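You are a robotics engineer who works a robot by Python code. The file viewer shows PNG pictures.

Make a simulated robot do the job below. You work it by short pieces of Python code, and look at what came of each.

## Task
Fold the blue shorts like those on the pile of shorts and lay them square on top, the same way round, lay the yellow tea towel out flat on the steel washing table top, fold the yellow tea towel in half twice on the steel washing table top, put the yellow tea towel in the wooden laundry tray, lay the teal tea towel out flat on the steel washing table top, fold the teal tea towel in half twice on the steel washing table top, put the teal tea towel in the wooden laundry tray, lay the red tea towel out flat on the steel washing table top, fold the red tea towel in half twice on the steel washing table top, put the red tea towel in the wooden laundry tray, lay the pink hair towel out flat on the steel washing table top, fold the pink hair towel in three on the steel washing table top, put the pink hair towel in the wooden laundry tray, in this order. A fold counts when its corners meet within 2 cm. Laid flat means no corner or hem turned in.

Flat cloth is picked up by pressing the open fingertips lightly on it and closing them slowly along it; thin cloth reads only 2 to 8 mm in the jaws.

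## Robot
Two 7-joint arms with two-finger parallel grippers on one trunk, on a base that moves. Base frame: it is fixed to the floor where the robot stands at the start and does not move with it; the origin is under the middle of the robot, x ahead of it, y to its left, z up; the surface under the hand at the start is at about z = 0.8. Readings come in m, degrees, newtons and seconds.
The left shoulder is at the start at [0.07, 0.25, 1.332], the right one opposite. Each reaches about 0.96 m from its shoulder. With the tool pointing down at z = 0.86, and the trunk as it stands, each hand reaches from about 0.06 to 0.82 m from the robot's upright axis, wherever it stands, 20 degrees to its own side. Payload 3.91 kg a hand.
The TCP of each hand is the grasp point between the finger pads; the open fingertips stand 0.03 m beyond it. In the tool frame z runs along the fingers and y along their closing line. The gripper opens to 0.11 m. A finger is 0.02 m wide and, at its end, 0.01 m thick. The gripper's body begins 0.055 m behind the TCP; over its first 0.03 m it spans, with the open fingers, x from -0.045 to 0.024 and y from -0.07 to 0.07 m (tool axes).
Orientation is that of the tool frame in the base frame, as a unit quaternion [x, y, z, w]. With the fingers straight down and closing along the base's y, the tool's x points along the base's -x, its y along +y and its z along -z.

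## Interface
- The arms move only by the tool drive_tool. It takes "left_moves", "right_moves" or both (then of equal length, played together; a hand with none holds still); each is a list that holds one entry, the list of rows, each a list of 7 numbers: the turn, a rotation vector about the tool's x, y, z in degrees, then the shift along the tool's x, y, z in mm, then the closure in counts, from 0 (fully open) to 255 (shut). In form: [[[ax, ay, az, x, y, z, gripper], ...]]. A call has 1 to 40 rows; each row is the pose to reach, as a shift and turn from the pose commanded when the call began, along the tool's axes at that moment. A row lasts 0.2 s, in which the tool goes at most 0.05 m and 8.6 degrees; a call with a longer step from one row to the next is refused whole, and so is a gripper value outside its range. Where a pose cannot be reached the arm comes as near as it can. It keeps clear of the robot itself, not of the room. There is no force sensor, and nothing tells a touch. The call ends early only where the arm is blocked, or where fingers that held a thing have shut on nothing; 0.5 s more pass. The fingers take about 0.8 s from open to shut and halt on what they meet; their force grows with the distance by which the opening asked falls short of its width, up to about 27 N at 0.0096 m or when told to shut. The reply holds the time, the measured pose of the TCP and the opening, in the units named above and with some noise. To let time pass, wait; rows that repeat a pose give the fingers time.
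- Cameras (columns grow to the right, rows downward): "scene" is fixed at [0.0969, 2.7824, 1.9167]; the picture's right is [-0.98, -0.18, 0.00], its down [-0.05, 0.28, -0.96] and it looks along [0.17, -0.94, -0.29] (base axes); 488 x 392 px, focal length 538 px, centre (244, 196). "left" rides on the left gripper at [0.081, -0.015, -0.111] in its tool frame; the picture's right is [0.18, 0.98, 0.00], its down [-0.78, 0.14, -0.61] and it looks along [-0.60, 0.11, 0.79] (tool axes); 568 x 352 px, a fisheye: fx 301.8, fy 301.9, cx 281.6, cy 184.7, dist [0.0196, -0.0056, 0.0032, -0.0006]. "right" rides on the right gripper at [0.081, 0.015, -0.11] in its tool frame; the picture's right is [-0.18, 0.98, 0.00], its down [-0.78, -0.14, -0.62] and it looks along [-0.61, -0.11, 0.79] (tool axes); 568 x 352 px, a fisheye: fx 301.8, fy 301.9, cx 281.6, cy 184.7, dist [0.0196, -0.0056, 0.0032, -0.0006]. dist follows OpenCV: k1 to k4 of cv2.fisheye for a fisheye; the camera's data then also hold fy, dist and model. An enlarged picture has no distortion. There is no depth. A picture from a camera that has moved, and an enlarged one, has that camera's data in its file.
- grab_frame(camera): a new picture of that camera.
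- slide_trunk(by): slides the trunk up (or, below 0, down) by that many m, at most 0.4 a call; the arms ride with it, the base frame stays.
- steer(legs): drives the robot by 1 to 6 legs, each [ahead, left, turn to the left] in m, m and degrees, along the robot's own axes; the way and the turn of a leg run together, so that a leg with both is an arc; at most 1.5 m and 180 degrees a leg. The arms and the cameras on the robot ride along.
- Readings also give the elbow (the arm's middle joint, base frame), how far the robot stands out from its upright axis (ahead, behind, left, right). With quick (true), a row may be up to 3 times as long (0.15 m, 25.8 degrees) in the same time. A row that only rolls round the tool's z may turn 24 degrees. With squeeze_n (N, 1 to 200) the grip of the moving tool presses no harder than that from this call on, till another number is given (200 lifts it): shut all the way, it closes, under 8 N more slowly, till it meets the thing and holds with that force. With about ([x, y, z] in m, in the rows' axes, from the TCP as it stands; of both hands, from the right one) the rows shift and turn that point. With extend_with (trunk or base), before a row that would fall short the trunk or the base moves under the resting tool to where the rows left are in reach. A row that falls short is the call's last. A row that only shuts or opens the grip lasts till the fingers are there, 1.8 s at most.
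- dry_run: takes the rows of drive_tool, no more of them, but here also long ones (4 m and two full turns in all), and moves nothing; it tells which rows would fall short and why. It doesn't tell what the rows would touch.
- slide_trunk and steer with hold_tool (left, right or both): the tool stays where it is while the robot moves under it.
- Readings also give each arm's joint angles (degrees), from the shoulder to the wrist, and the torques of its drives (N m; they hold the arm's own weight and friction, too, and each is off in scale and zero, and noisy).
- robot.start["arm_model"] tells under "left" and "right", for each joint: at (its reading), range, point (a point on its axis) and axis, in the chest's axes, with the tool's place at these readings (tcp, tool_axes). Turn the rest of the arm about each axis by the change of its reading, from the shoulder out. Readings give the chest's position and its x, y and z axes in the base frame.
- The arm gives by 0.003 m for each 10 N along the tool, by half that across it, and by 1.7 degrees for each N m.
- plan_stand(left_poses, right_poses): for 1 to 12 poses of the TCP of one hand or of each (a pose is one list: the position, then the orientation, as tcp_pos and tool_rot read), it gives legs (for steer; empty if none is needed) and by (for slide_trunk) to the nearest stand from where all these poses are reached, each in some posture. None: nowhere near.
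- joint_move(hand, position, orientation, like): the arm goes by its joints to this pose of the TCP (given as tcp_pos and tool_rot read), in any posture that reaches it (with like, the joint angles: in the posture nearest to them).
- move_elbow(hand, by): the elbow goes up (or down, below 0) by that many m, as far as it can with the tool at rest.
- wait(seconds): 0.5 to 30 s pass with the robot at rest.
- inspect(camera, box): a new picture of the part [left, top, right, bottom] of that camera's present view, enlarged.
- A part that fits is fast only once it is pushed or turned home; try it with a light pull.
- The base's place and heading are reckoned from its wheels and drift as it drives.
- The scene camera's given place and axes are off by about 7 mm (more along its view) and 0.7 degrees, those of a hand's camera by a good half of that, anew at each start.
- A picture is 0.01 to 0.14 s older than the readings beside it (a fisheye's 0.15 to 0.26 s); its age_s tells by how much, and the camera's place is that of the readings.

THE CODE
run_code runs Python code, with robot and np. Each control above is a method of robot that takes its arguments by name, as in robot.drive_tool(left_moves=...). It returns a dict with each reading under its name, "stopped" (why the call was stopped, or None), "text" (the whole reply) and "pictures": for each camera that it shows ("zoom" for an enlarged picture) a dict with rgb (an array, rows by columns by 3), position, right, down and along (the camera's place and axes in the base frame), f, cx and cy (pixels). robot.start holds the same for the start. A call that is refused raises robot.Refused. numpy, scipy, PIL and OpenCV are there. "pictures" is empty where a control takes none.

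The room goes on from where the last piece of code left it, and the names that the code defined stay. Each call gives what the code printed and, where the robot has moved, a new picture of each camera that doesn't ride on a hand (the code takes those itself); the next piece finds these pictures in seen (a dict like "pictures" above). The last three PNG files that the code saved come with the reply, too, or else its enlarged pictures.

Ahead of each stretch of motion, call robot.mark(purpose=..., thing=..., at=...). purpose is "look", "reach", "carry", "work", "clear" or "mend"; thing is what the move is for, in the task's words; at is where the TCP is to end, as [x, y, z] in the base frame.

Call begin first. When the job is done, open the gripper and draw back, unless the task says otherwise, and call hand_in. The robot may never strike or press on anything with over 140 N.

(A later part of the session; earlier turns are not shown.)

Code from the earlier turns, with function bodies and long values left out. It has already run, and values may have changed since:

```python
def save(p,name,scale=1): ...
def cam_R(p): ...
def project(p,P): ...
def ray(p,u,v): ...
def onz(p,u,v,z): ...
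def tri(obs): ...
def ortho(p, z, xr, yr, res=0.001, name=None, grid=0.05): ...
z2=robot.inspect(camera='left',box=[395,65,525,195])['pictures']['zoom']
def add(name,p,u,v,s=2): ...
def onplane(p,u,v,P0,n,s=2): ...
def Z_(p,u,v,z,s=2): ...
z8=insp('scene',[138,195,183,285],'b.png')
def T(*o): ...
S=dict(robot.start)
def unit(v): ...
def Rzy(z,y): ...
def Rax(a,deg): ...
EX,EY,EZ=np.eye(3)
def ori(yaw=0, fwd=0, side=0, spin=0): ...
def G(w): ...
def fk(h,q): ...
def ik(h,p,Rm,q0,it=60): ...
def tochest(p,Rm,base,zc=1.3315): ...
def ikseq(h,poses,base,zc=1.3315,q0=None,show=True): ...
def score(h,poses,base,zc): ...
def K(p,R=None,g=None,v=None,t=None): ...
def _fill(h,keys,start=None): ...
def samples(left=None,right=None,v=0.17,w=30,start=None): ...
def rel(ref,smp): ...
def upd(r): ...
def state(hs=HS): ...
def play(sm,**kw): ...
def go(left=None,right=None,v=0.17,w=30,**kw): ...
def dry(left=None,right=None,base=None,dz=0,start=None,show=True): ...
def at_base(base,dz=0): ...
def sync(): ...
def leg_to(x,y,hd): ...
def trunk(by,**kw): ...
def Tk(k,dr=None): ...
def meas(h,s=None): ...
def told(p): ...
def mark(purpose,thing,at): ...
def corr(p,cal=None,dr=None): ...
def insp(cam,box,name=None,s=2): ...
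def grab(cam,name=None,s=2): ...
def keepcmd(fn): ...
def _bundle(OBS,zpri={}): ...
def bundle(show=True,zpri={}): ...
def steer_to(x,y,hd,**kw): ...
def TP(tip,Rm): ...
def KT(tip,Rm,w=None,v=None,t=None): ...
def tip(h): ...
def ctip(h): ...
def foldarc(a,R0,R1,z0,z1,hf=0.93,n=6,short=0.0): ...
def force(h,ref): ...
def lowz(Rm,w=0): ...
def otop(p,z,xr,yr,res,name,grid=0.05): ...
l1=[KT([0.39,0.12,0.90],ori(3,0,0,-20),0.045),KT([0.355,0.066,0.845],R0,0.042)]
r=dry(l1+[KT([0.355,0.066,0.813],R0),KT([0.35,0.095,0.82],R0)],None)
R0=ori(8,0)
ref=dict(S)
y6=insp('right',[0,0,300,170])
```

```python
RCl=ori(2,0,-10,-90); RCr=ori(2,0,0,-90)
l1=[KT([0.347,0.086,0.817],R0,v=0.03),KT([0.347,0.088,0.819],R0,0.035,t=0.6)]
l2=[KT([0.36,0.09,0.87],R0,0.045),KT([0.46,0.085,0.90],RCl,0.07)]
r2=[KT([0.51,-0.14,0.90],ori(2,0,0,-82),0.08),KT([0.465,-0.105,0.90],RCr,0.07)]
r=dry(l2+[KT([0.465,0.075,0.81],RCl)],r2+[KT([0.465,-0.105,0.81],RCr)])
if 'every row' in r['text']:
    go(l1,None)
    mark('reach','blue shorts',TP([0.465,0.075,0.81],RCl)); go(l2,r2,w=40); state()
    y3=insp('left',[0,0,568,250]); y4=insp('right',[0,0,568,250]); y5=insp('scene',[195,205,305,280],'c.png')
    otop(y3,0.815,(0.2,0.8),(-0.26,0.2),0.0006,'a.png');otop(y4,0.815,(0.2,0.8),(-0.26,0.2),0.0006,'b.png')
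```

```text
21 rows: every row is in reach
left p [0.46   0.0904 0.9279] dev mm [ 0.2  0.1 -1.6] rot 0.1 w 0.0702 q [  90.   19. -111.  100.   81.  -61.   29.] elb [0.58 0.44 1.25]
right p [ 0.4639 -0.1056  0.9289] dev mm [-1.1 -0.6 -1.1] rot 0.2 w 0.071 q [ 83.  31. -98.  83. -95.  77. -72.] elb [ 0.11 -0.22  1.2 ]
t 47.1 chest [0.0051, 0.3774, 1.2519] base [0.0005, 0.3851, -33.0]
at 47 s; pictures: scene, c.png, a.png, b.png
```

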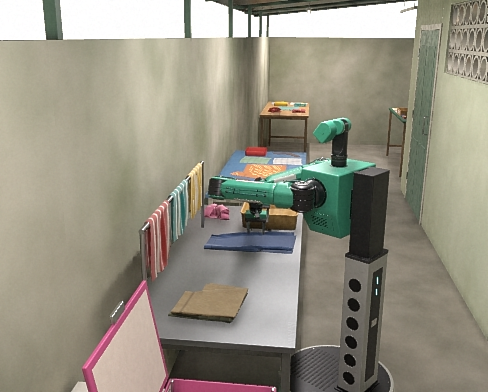

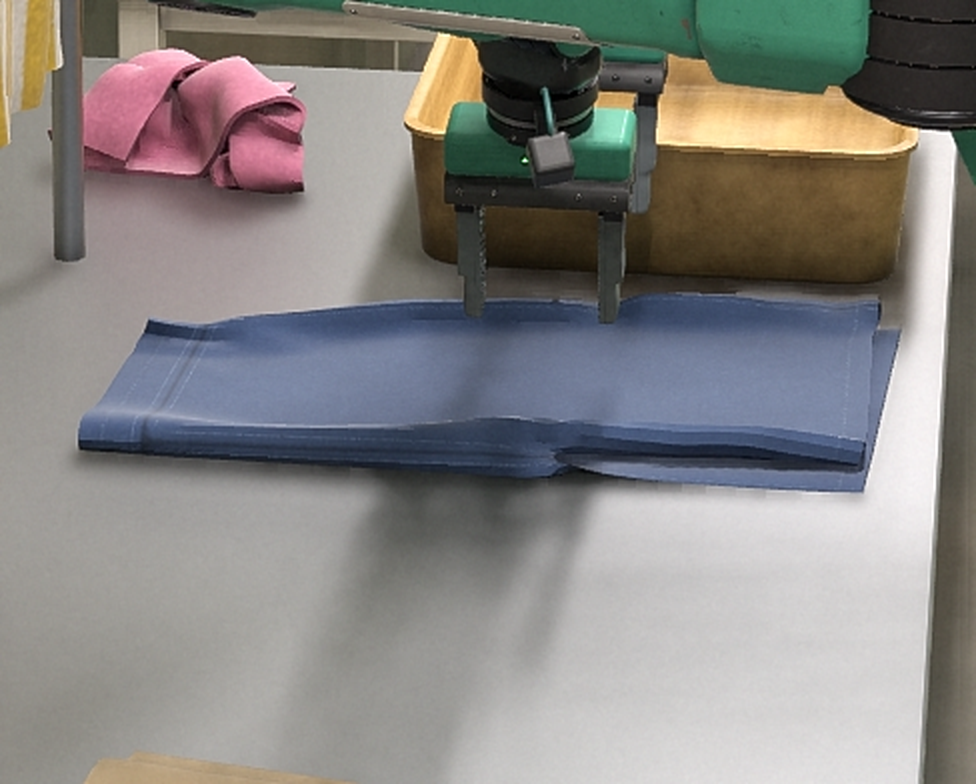

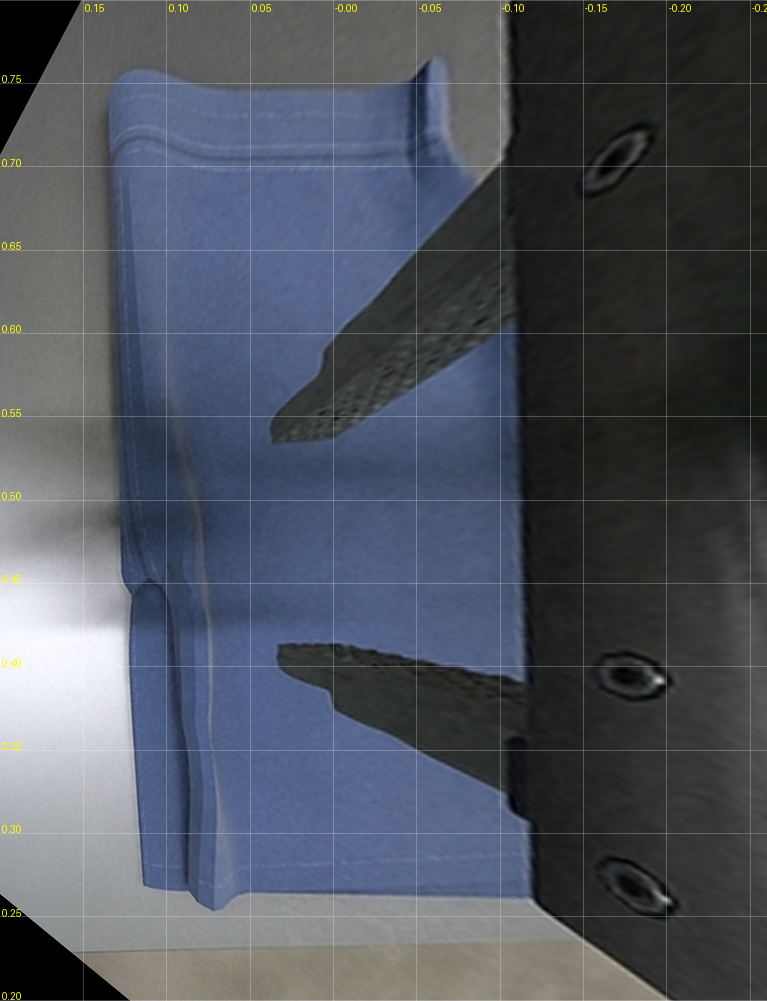

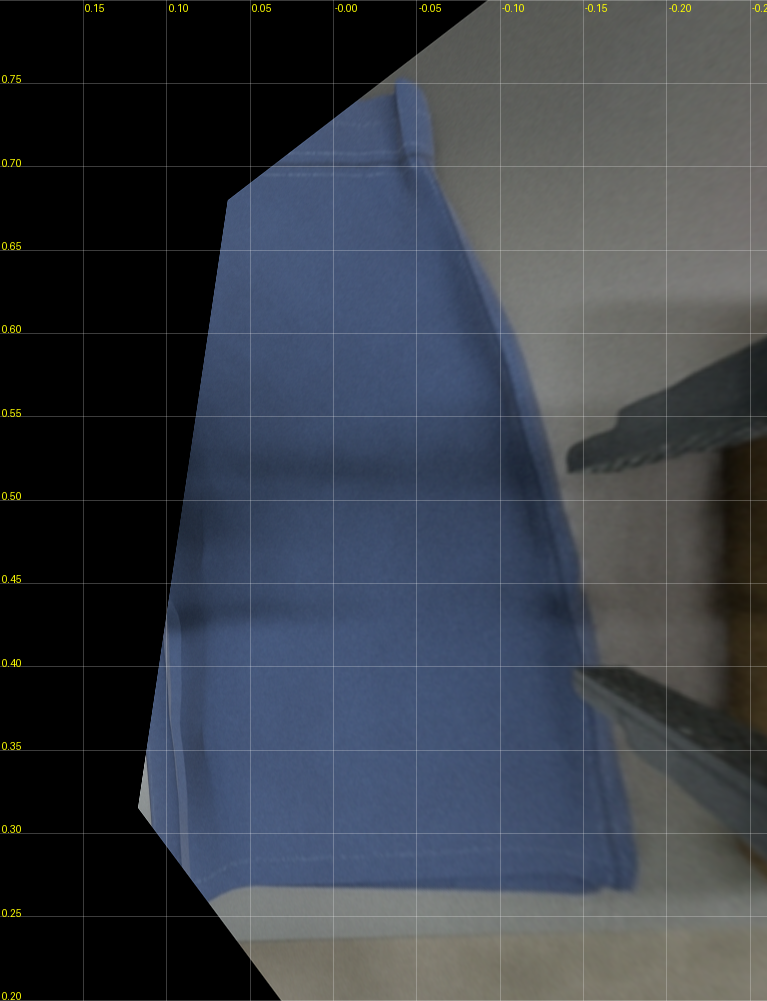

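```python
RCl=ori(1,0,-8,-90); RCr=ori(1,0,0,-90)
ref=dict(S)
go([KT([0.466,0.068,0.835],RCl,0.075,v=0.12),KT([0.466,0.066,0.8095],RCl,v=0.04)],[KT([0.468,-0.10,0.835],RCr,0.075,v=0.12),KT([0.468,-0.10,0.804],RCr,v=0.04)]); state()
print(force('left',ref),force('right',ref))
```

```text
left p [0.4659 0.0703 0.8405] dev mm [0.  0.2 1.3] rot 0.1 w 0.0729 q [  83.   14. -114.   89.   79.  -57.   24.] elb [0.56 0.41 1.19]
right p [ 0.4679 -0.1009  0.8356] dev mm [-0.1 -0.9  1.6] rot 0.2 w 0.0749 q [  75.   28. -100.   76.  -99.   70.  -73.] elb [ 0.13 -0.2   1.16]
t 49.0 chest [0.0042, 0.3783, 1.2504] base [0.0005, 0.3851, -33.0]
[0.3 0.9 6.1] [0.4 0.2 4.8]
at 49 s; pictures: scene
```

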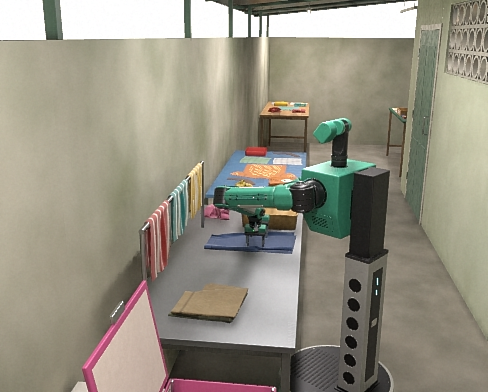

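```python
go([K(None,g=255,t=2.0),K(None,t=0.2)],[K(None,g=255,t=2.0),K(None,t=0.2)]); state()
print(force('left',ref),force('right',ref))
y3=grab('left','a.png'); y4=grab('right','b.png'); y5=insp('scene',[205,210,305,270],'c.png')
```

```text
left p [0.4658 0.0696 0.8425] dev mm [-0.1 -0.5  3.3] rot 0.5 w 0.0097 q [  83.   14. -113.   89.   79.  -57.   24.] elb [0.56 0.41 1.19]
right p [ 0.4679 -0.0999  0.8358] dev mm [-0.1  0.1  1.8] rot 0.2 w 0.0133 q [  75.   27. -100.   76.  -99.   70.  -72.] elb [ 0.13 -0.2   1.16]
t 53.5 chest [0.0039, 0.3784, 1.2503] base [0.0005, 0.3851, -33.0]
[-0.2 -1.3  9.4] [2.2 0.  3.6]
at 55 s; pictures: scene, a.png, b.png, c.png
```

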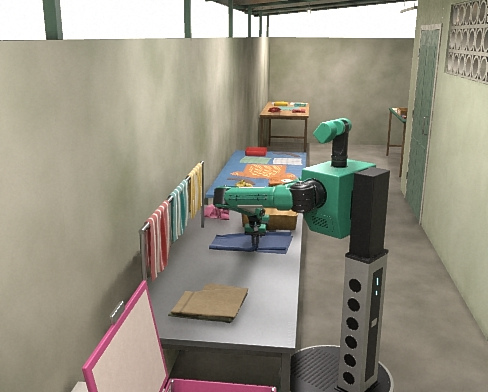

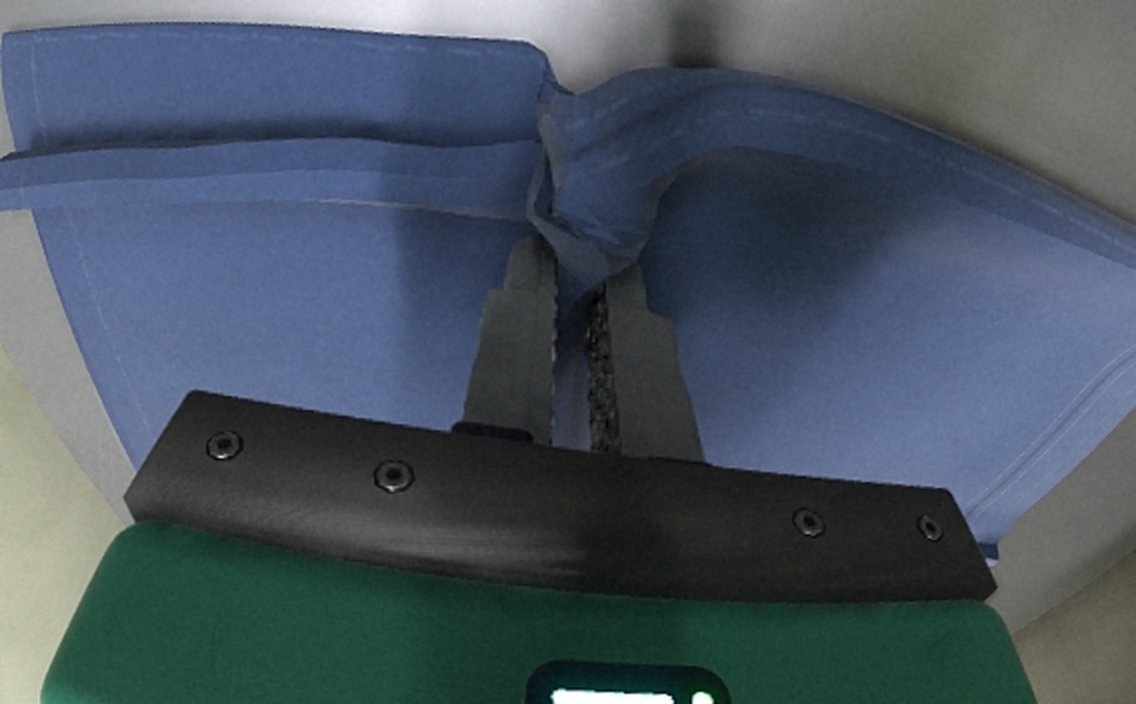

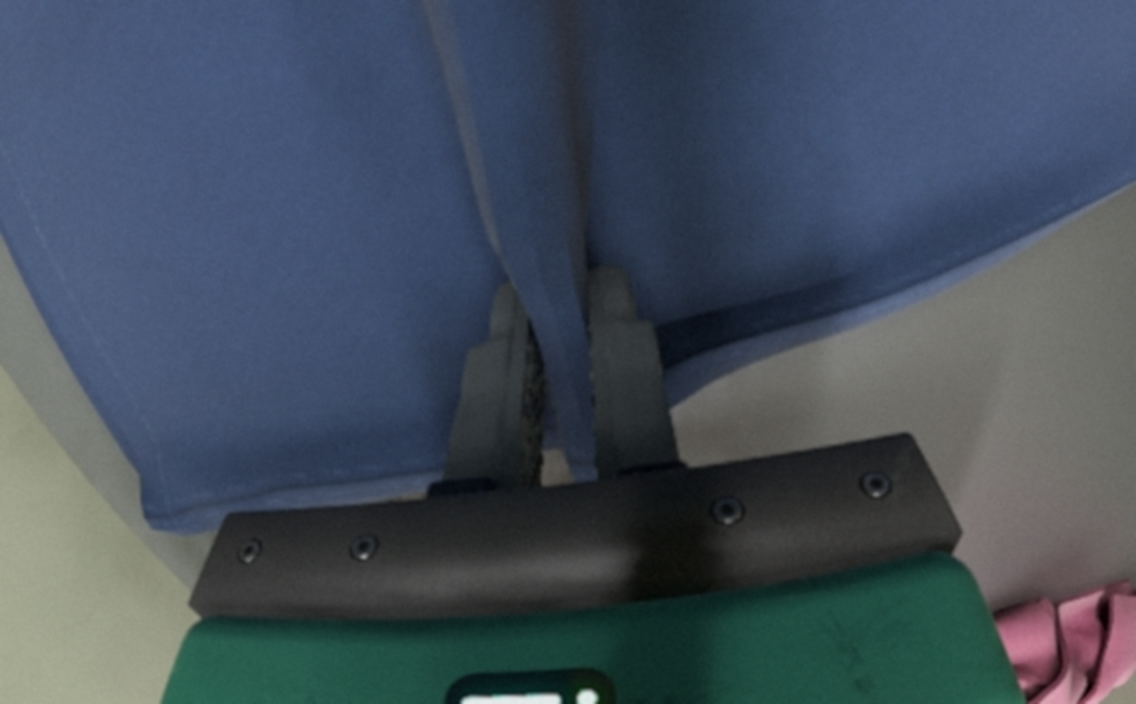

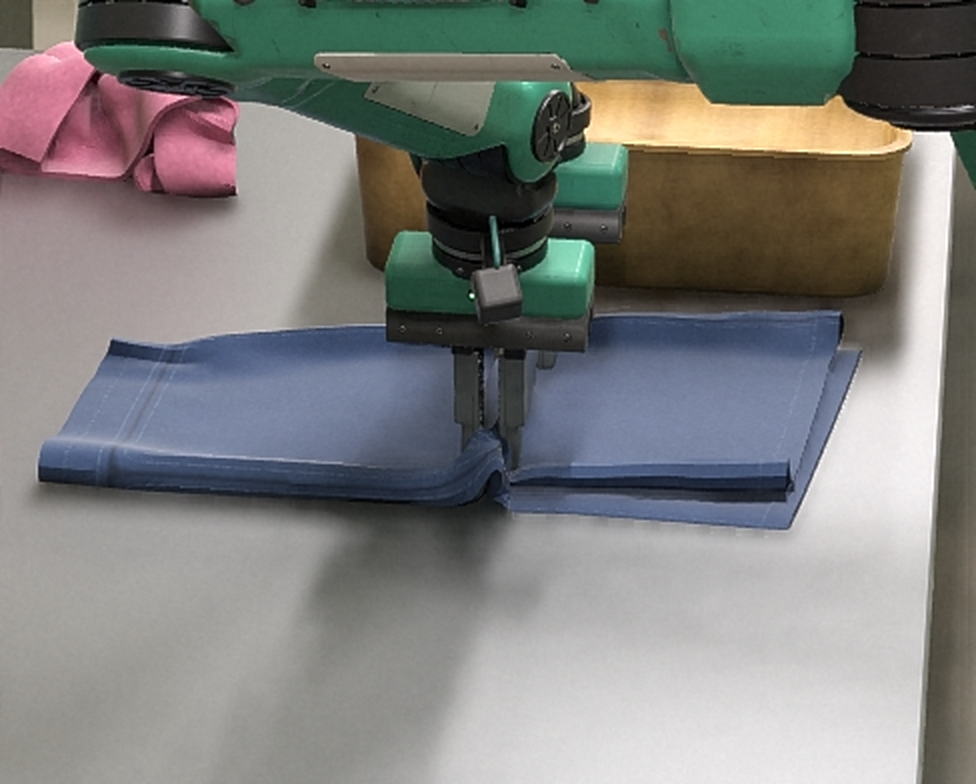

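```python
BL=ori(0,0,-8,-90); BR=ori(0,0,0,-90); HALF=0.083
def pair(c,yaw,tilt=0,half=None,w=None,v=None,t=None,BL_=None,BR_=None):
    hf=HALF if half is None else half; Y=Rax(EZ,yaw); Tt=Y@Rax(EY,-tilt); c=np.array(c,float)
    return KT(c+Y@EY*hf,Tt@(BL if BL_ is None else BL_),w,v,t),KT(c-Y@EY*hf,Tt@(BR if BR_ is None else BR_),w,v,t)
def pairs(*ks): return [k[0] for k in ks],[k[1] for k in ks]
lift=pairs(pair([0.467,-0.017,0.86],1,v=0.08),pair([0.475,-0.01,1.05],1),pair([0.46,0.03,1.13],-6,5))
dry(*lift)
lay=pairs(pair([0.66,0.72,1.125],-3,22),pair([0.705,0.72,1.08],-3,25),pair([0.60,0.726,0.99],-3,40),pair([0.458,0.732,0.853],-3,60),pair([0.40,0.735,0.89],-3,60,w=0.04))
for base in ((-0.08,0.70,-3),(-0.06,0.66,0),(-0.1,0.66,0),(-0.05,0.6,8)):
    print(base,end=' '); dry(*lay,base=base,start=at_base(base))
```

```text
12 rows: every row is in reach
(-0.08, 0.7, -3) 26 rows: every row is in reach
(-0.06, 0.66, 0) 26 rows: every row is in reach
(-0.1, 0.66, 0) 27 rows: every row is in reach
(-0.05, 0.6, 8) 26 rows: every row is in reach
at 55 s; pictures: scene
```

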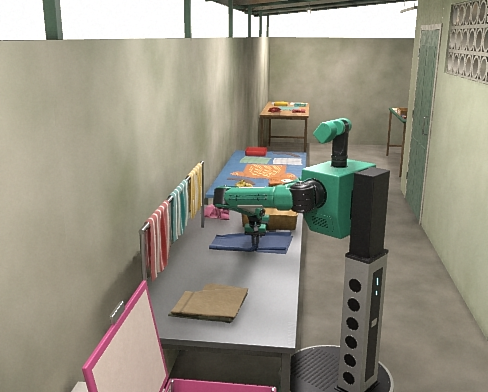

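```python
mark('carry','blue shorts',lift[0][-1]['p'])
go(*lift,v=0.14); state()
y3=grab('left','a.png'); y4=grab('right','b.png'); y5=insp('scene',[200,160,320,270],'c.png')
```

```text
left p [0.4664 0.1174 1.1584] dev mm [-0.1  0.5 -1.2] rot 0.1 w 0.0086 q [110.  25. -98. 107. 100. -79.  17.] elb [0.57 0.49 1.37]
right p [ 0.4472 -0.0528  1.1594] dev mm [-1.5 -0.6 -0.5] rot 0.2 w 0.0097 q [100.  34. -89.  96. -84.  92. -54.] elb [ 0.1  -0.22  1.31]
t 59.2 chest [0.0053, 0.3776, 1.2507] base [0.0005, 0.3851, -33.0]
at 61 s; pictures: scene, a.png, b.png, c.png
```

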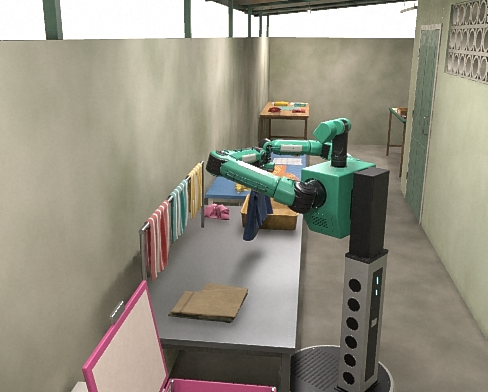

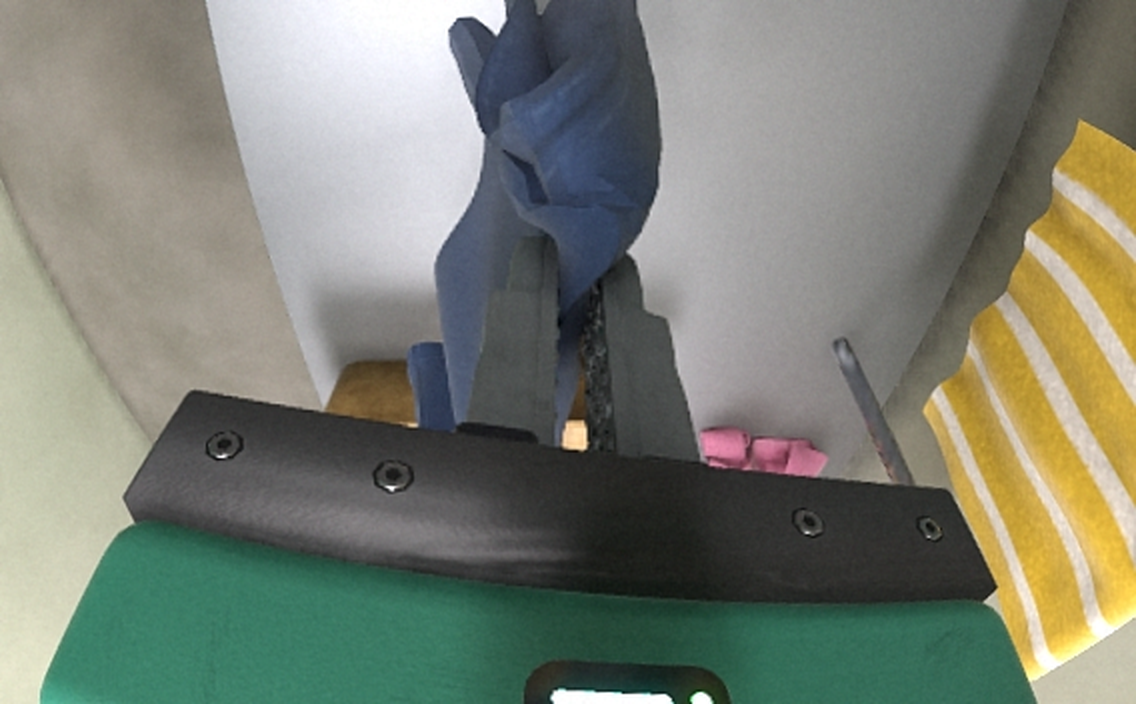

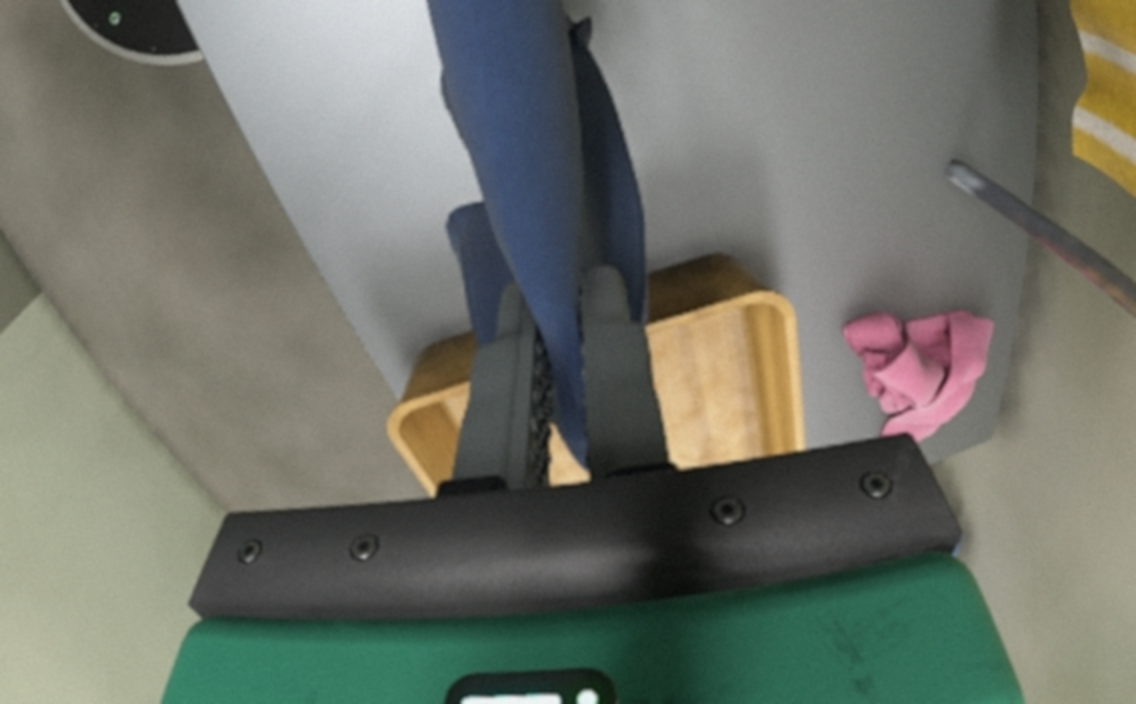

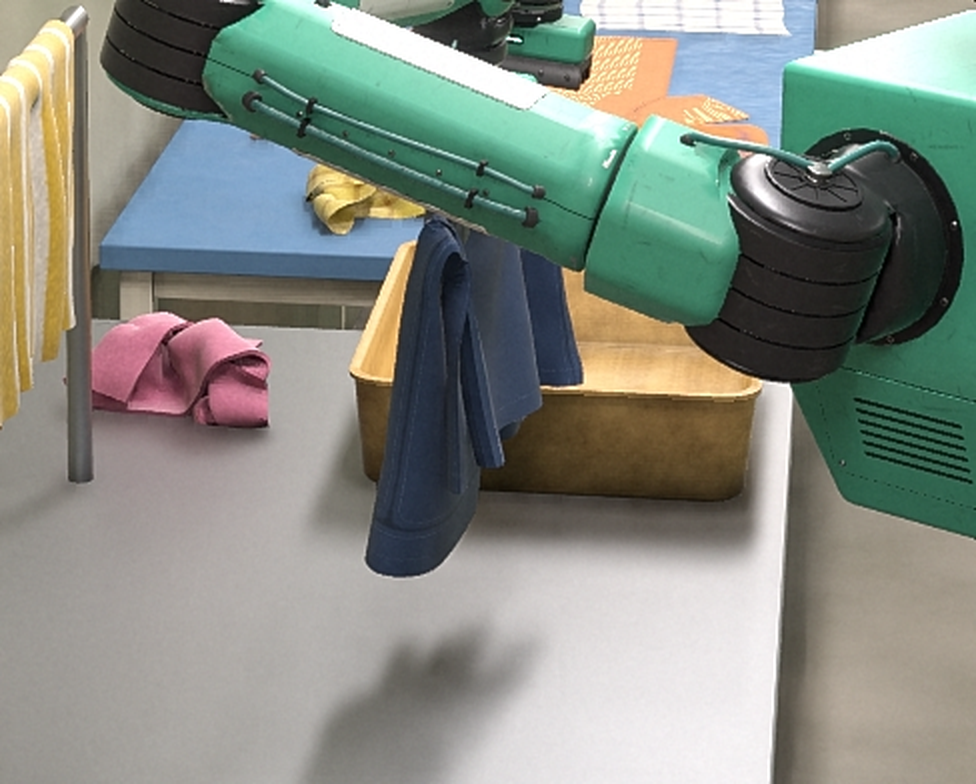

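```python
mark('carry','blue shorts',[0.45,0.815,0.87])
steer_to(-0.07,0.67,-2); state()
y3=insp('left',[0,0,568,300],'a.png'); y4=insp('right',[0,0,568,300],'b.png'); y5=insp('scene',[140,170,320,340],'c.png')
```

```text
left p [0.4708 0.668  1.1574] dev mm [0. 0. 0.] rot 0.0 w 0.0082 q [110.  25. -98. 106. 100. -79.  17.] elb [0.36 1.04 1.37]
right p [0.5429 0.5124 1.1576] dev mm [0. 0. 0.] rot 0.0 w 0.0097 q [100.  34. -89.  96. -84.  92. -54.] elb [0.32 0.19 1.31]
t 63.4 chest [-0.0637, 0.6514, 1.2507] base [-0.0728, 0.6546, -1.9]
at 66 s; pictures: scene, a.png, b.png, c.png
```

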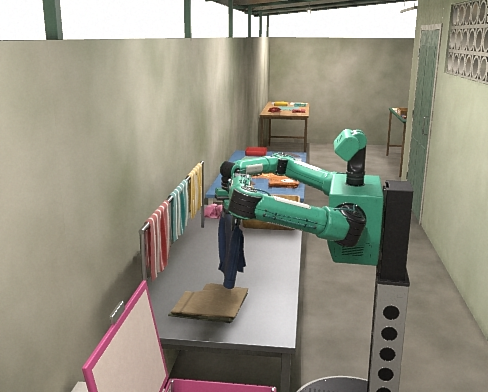

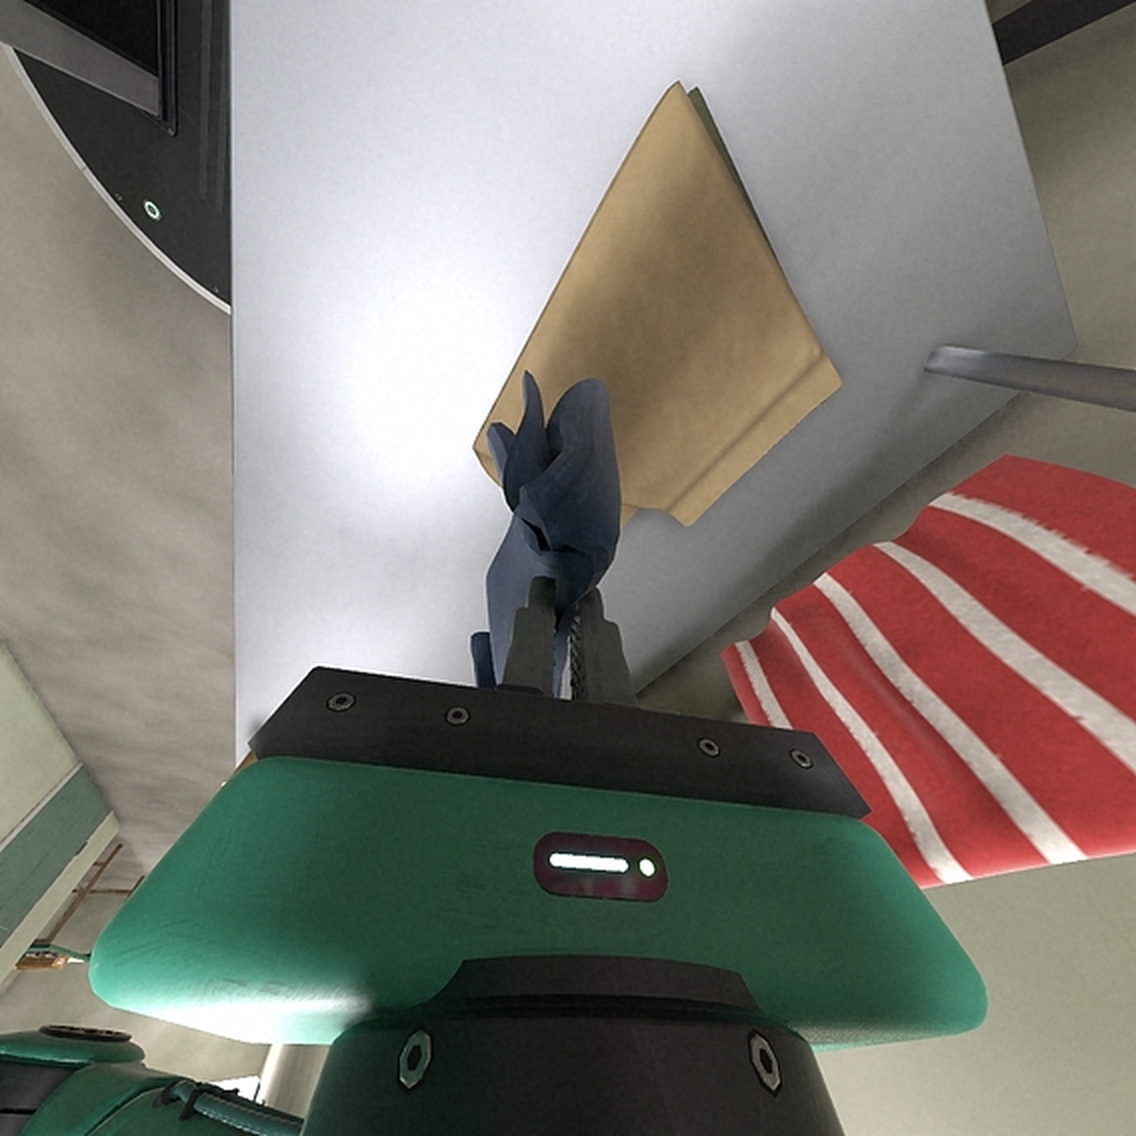

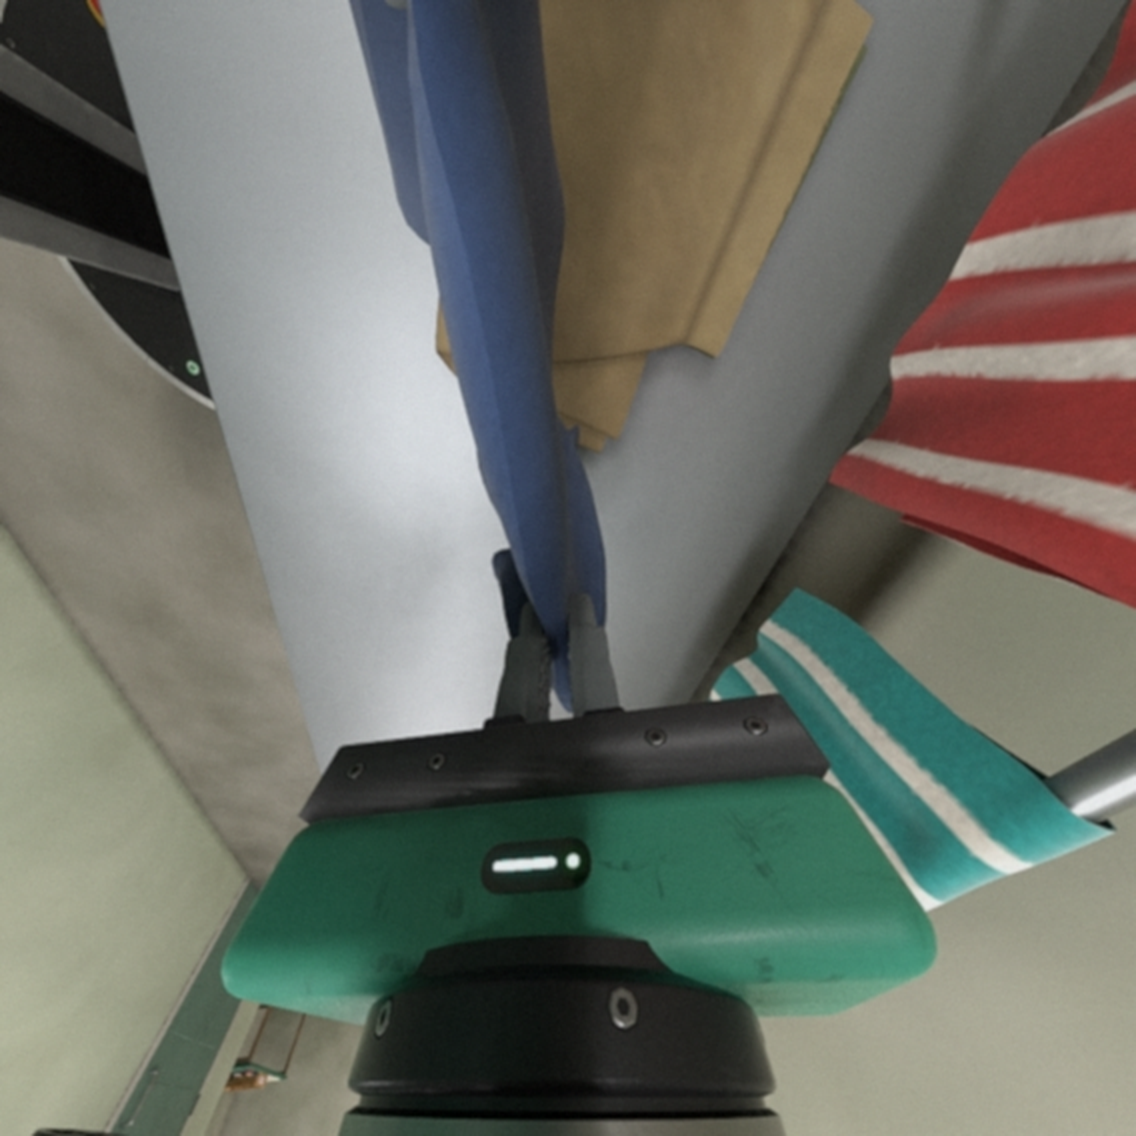

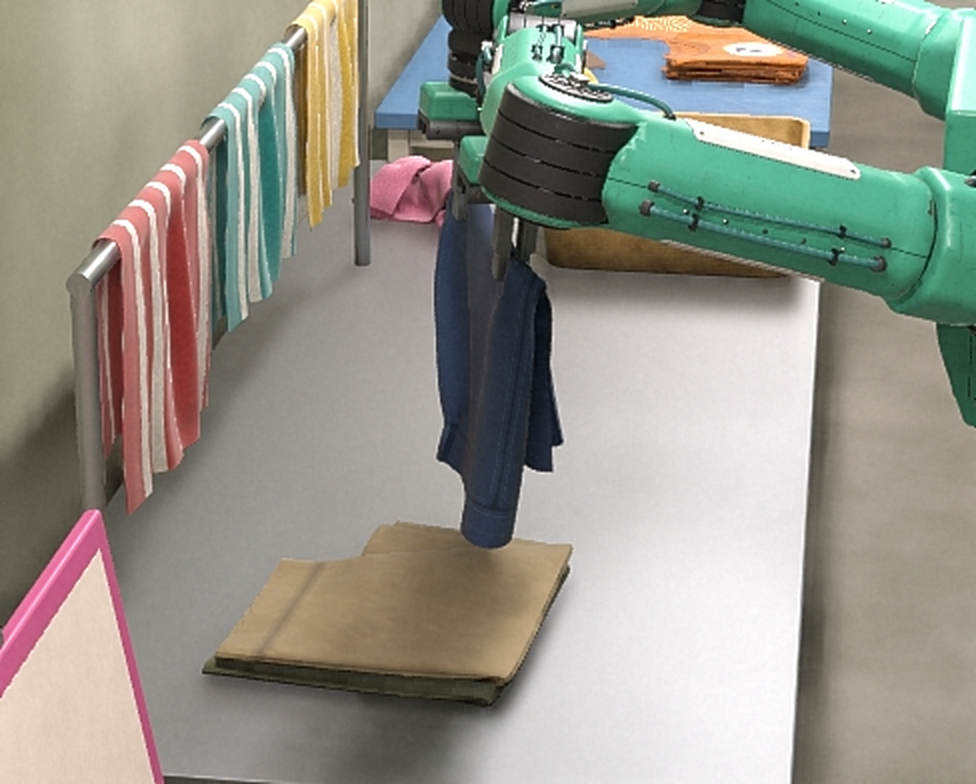

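```python
for n,(u,v) in dict(pFl=(680,82),pWl=(842,383),pWr=(686,527),pFr=(474,447),postL=(932,359),redFL=(1006,456),redFR=(721,652)).items(): add(n,y3,u,v)
for n,(u,v) in dict(pWl=(874,19),pWr=(717,358),pFr=(437,351),pH1=(619,439),pH2=(600,451),redFR=(831,478),tealFL=(798,589)).items(): add(n,y4,u,v)
add('postL',z2,530,1045); add('redFL',z8,413,756); add('tealFL',z8,603,409); add('redFR',z8,565,553)
bundle(True)
print('waist loop bottom',T((y3,598,380),(y5,490,545)))
```

```text
scene [0.3135 1.0266 0.3484] [ 0.0003  0.0002 -0.0053]
left [ 0.0631 -0.3547 -0.0266] [0.003  0.0056 0.0044]
right [-0.1244 -0.0744 -0.1038] [ 0.0006 -0.0024 -0.0103]
drift {0: (array([0., 0.]), np.float64(0.0)), 1: (array([-0.    ,  0.0073]), np.float64(-0.12)), 2: (array([-0.0001,  0.0096]), np.float64(-0.08))}
crotch [0.4449 0.1337 0.8079] [0.0004, 0.0007, 0.0007, 0.0004, 0.0009, 0.001]
V [0.6726 0.1431 0.8119] [0.0021, 0.0012, 0.001, 0.0017, 0.0007, 0.001]
wL [0.728  0.3375 0.8202] [0.0003, 0.0008, 0.0025, 0.0007, 0.0017, 0.0012]
hLo [0.2459 0.442  0.8135] [0.0007, 0.0003, 0.0008]
hLi [0.2552 0.162  0.8082] [0.0001, 0.0011, 0.001, 0.0005, 0.0005]
hRi [0.2573 0.0935 0.8084] [0.0004, 0.0007, 0.0009, 0.0005]
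nL [0.4366 0.4198 0.8114] [0.0034, 0.0012, 0.0016, 0.0015]
nR [ 0.456  -0.1507  0.8135] [0.0022, 0.0011, 0.0025, 0.0003]
wR [ 0.7419 -0.052   0.8158] [0.0021, 0.001, 0.0008, 0.001]
postR [ 0.8256 -0.2131  0.8106] [0.0004, 0.0008, 0.0011]
pWl [0.7067 0.8708 0.8328] [0.0005, 0.0004, 0.0008, 0.001]
pWr [0.6948 0.6791 0.8329] [0.0015, 0.0018, 0.0004, 0.0015]
pFl [0.4434 0.8801 0.836 ] [0.0006, 0.0009, 0.0005]
pFr [0.4253 0.6093 0.8321] [0.0003, 0.0006, 0.0007, 0.0008]
pH1 [0.623  0.5865 0.8276] [0.0007, 0.0006, 0.0006, 0.0008]
pH2 [0.6081 0.5686 0.8242] [0.0002, 0.0014, 0.0012, 0.0014]
hRo [ 0.2687 -0.1886  0.8136] [0.0004, 0.0004]
tealFR [0.7951 0.2393 0.9878] [0.0004, 0.0019, 0.0017, 0.0002]
tealBR [0.8176 0.2319 0.9971] [0.0009, 0.0006, 0.0011]
yFL [0.7993 0.1513 0.9821] [0.0009, 0.0005, 0.0003]
yFR [ 0.8127 -0.13    0.974 ] [0.0015, 0.0015]
postL [0.7833 0.9436 0.8091] [0.0015, 0.0015]
redFL [0.7758 0.8873 0.9698] [0.0003, 0.0003]
redFR [0.788  0.6109 0.9579] [0.0018, 0.0007, 0.0025]
tealFL [0.7906 0.5212 0.9998] [0.0001, 0.0001]
waist loop bottom (array([0.4855, 0.733 , 0.8899]), [0.0019, 0.0019])
at 66 s; pictures: none, as the robot has not moved
```

```python
k=pairs(pair([0.61,0.69,1.125],6,14),pair([0.685,0.720,1.09],-3,22))
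r=dry(*k)
if 'every row' in r['text']:
    go(*k,v=0.12,w=20); state()
    y3=insp('left',[60,0,460,220],'a.png'); y4=insp('right',[100,0,500,220],'b.png'); y5=insp('scene',[140,200,280,330],'c.png')
```

```text
8 rows: every row is in reach
left p [0.6771 0.8105 1.1178] dev mm [-1.3  2.9  0.3] rot 0.3 w 0.0082 q [ 101.   34. -100.   84.   88.  -66.  -42.] elb [0.35 1.1  1.31]
right p [0.6689 0.6399 1.1182] dev mm [-0.5  2.2  0.4] rot 0.2 w 0.0094 q [  97.   12.  -94.   73. -103.   79.  -26.] elb [0.38 0.33 1.3 ]
t 69.9 chest [-0.0642, 0.6554, 1.2505] base [-0.0727, 0.6546, -1.9]
at 72 s; pictures: scene, a.png, b.png, c.png
```

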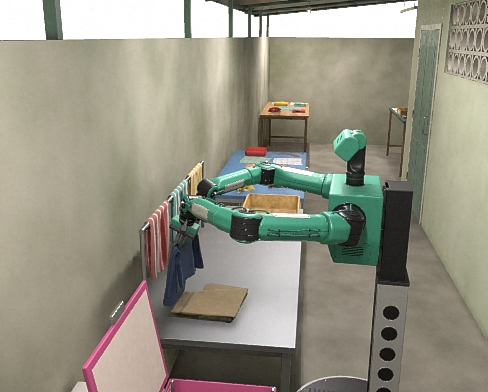

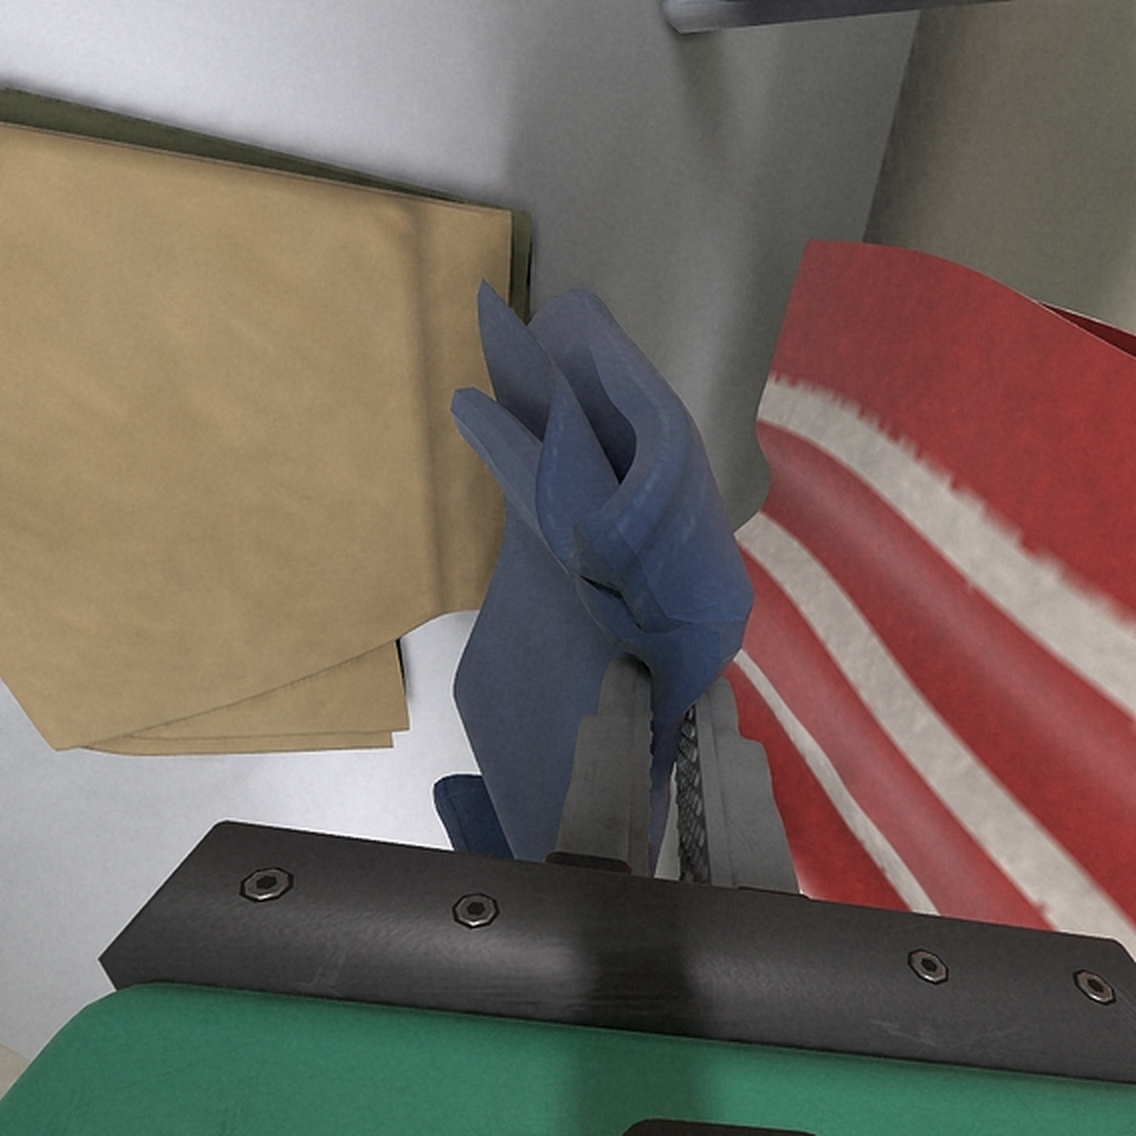

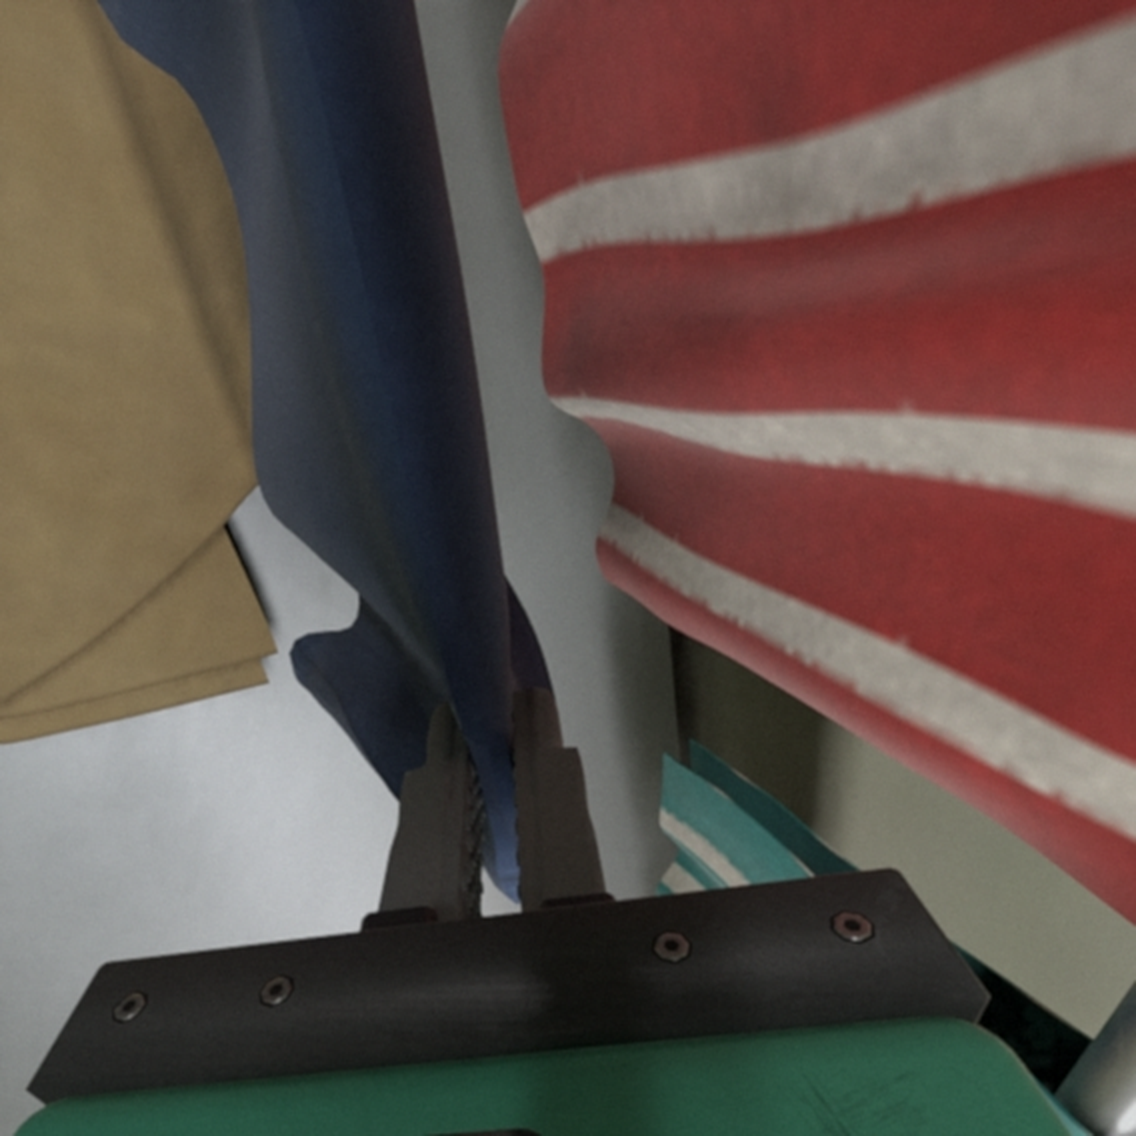

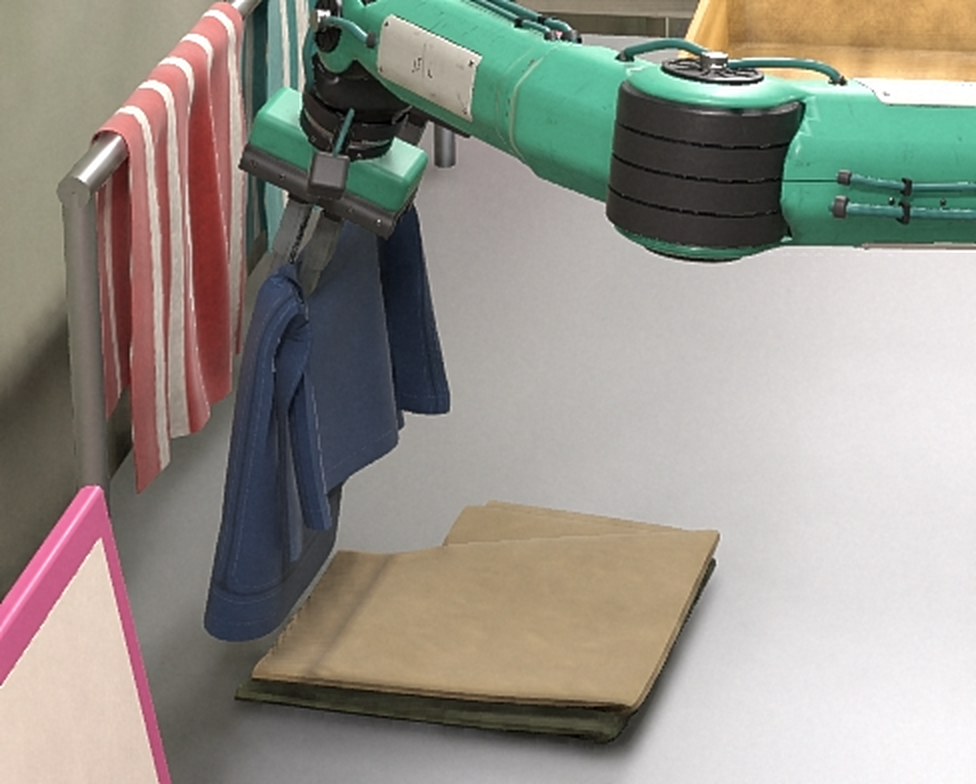

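```python
print('waist loop',T((y3,590,292),(y5,225,638)),'outer leg inner corner',T((y3,462,392),(y5,322,528)),'inner leg',T((y3,484,281),(y5,293,560)),'flare',T((y4,295,652),(y5,447,412)))
k=pairs(pair([0.706,0.719,1.068],-3,33),pair([0.700,0.719,1.04],-3,35),pair([0.66,0.721,0.995],-3,38),pair([0.625,0.723,0.97],-3,42))
r=dry(*k)
if 'every row' in r['text']:
    go(*k,v=0.07,w=20); state()
    y3=insp('left',[60,0,460,220],'a.png'); y4=insp('right',[100,0,500,220],'b.png'); y5=insp('scene',[150,230,260,330],'c.png')
```

```text
waist loop (array([0.7381, 0.8434, 0.8437]), [0.0035, 0.0035]) outer leg inner corner (array([0.6688, 0.8221, 0.9213]), [0.0001, 0.0001]) inner leg (array([0.6807, 0.8551, 0.9126]), [0.0005, 0.0005]) flare (array([0.6321, 0.6136, 0.9176]), [0.0023, 0.0023])
6 rows: every row is in reach
left p [0.6099 0.8133 0.9911] dev mm [ 0.2  2.2 -1. ] rot 0.1 w 0.0082 q [  90.   43. -107.  107.   42.  -52.   -9.] elb [0.32 1.15 1.24]
right p [0.5997 0.6433 0.992 ] dev mm [-0.9  2.2 -0.3] rot 0.2 w 0.0086 q [  89.   16. -106.   96. -137.   73.    5.] elb [0.38 0.3  1.24]
t 75.4 chest [-0.0651, 0.6555, 1.2491] base [-0.0727, 0.6546, -1.9]
at 75 s; pictures: scene, a.png, b.png, c.png
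```

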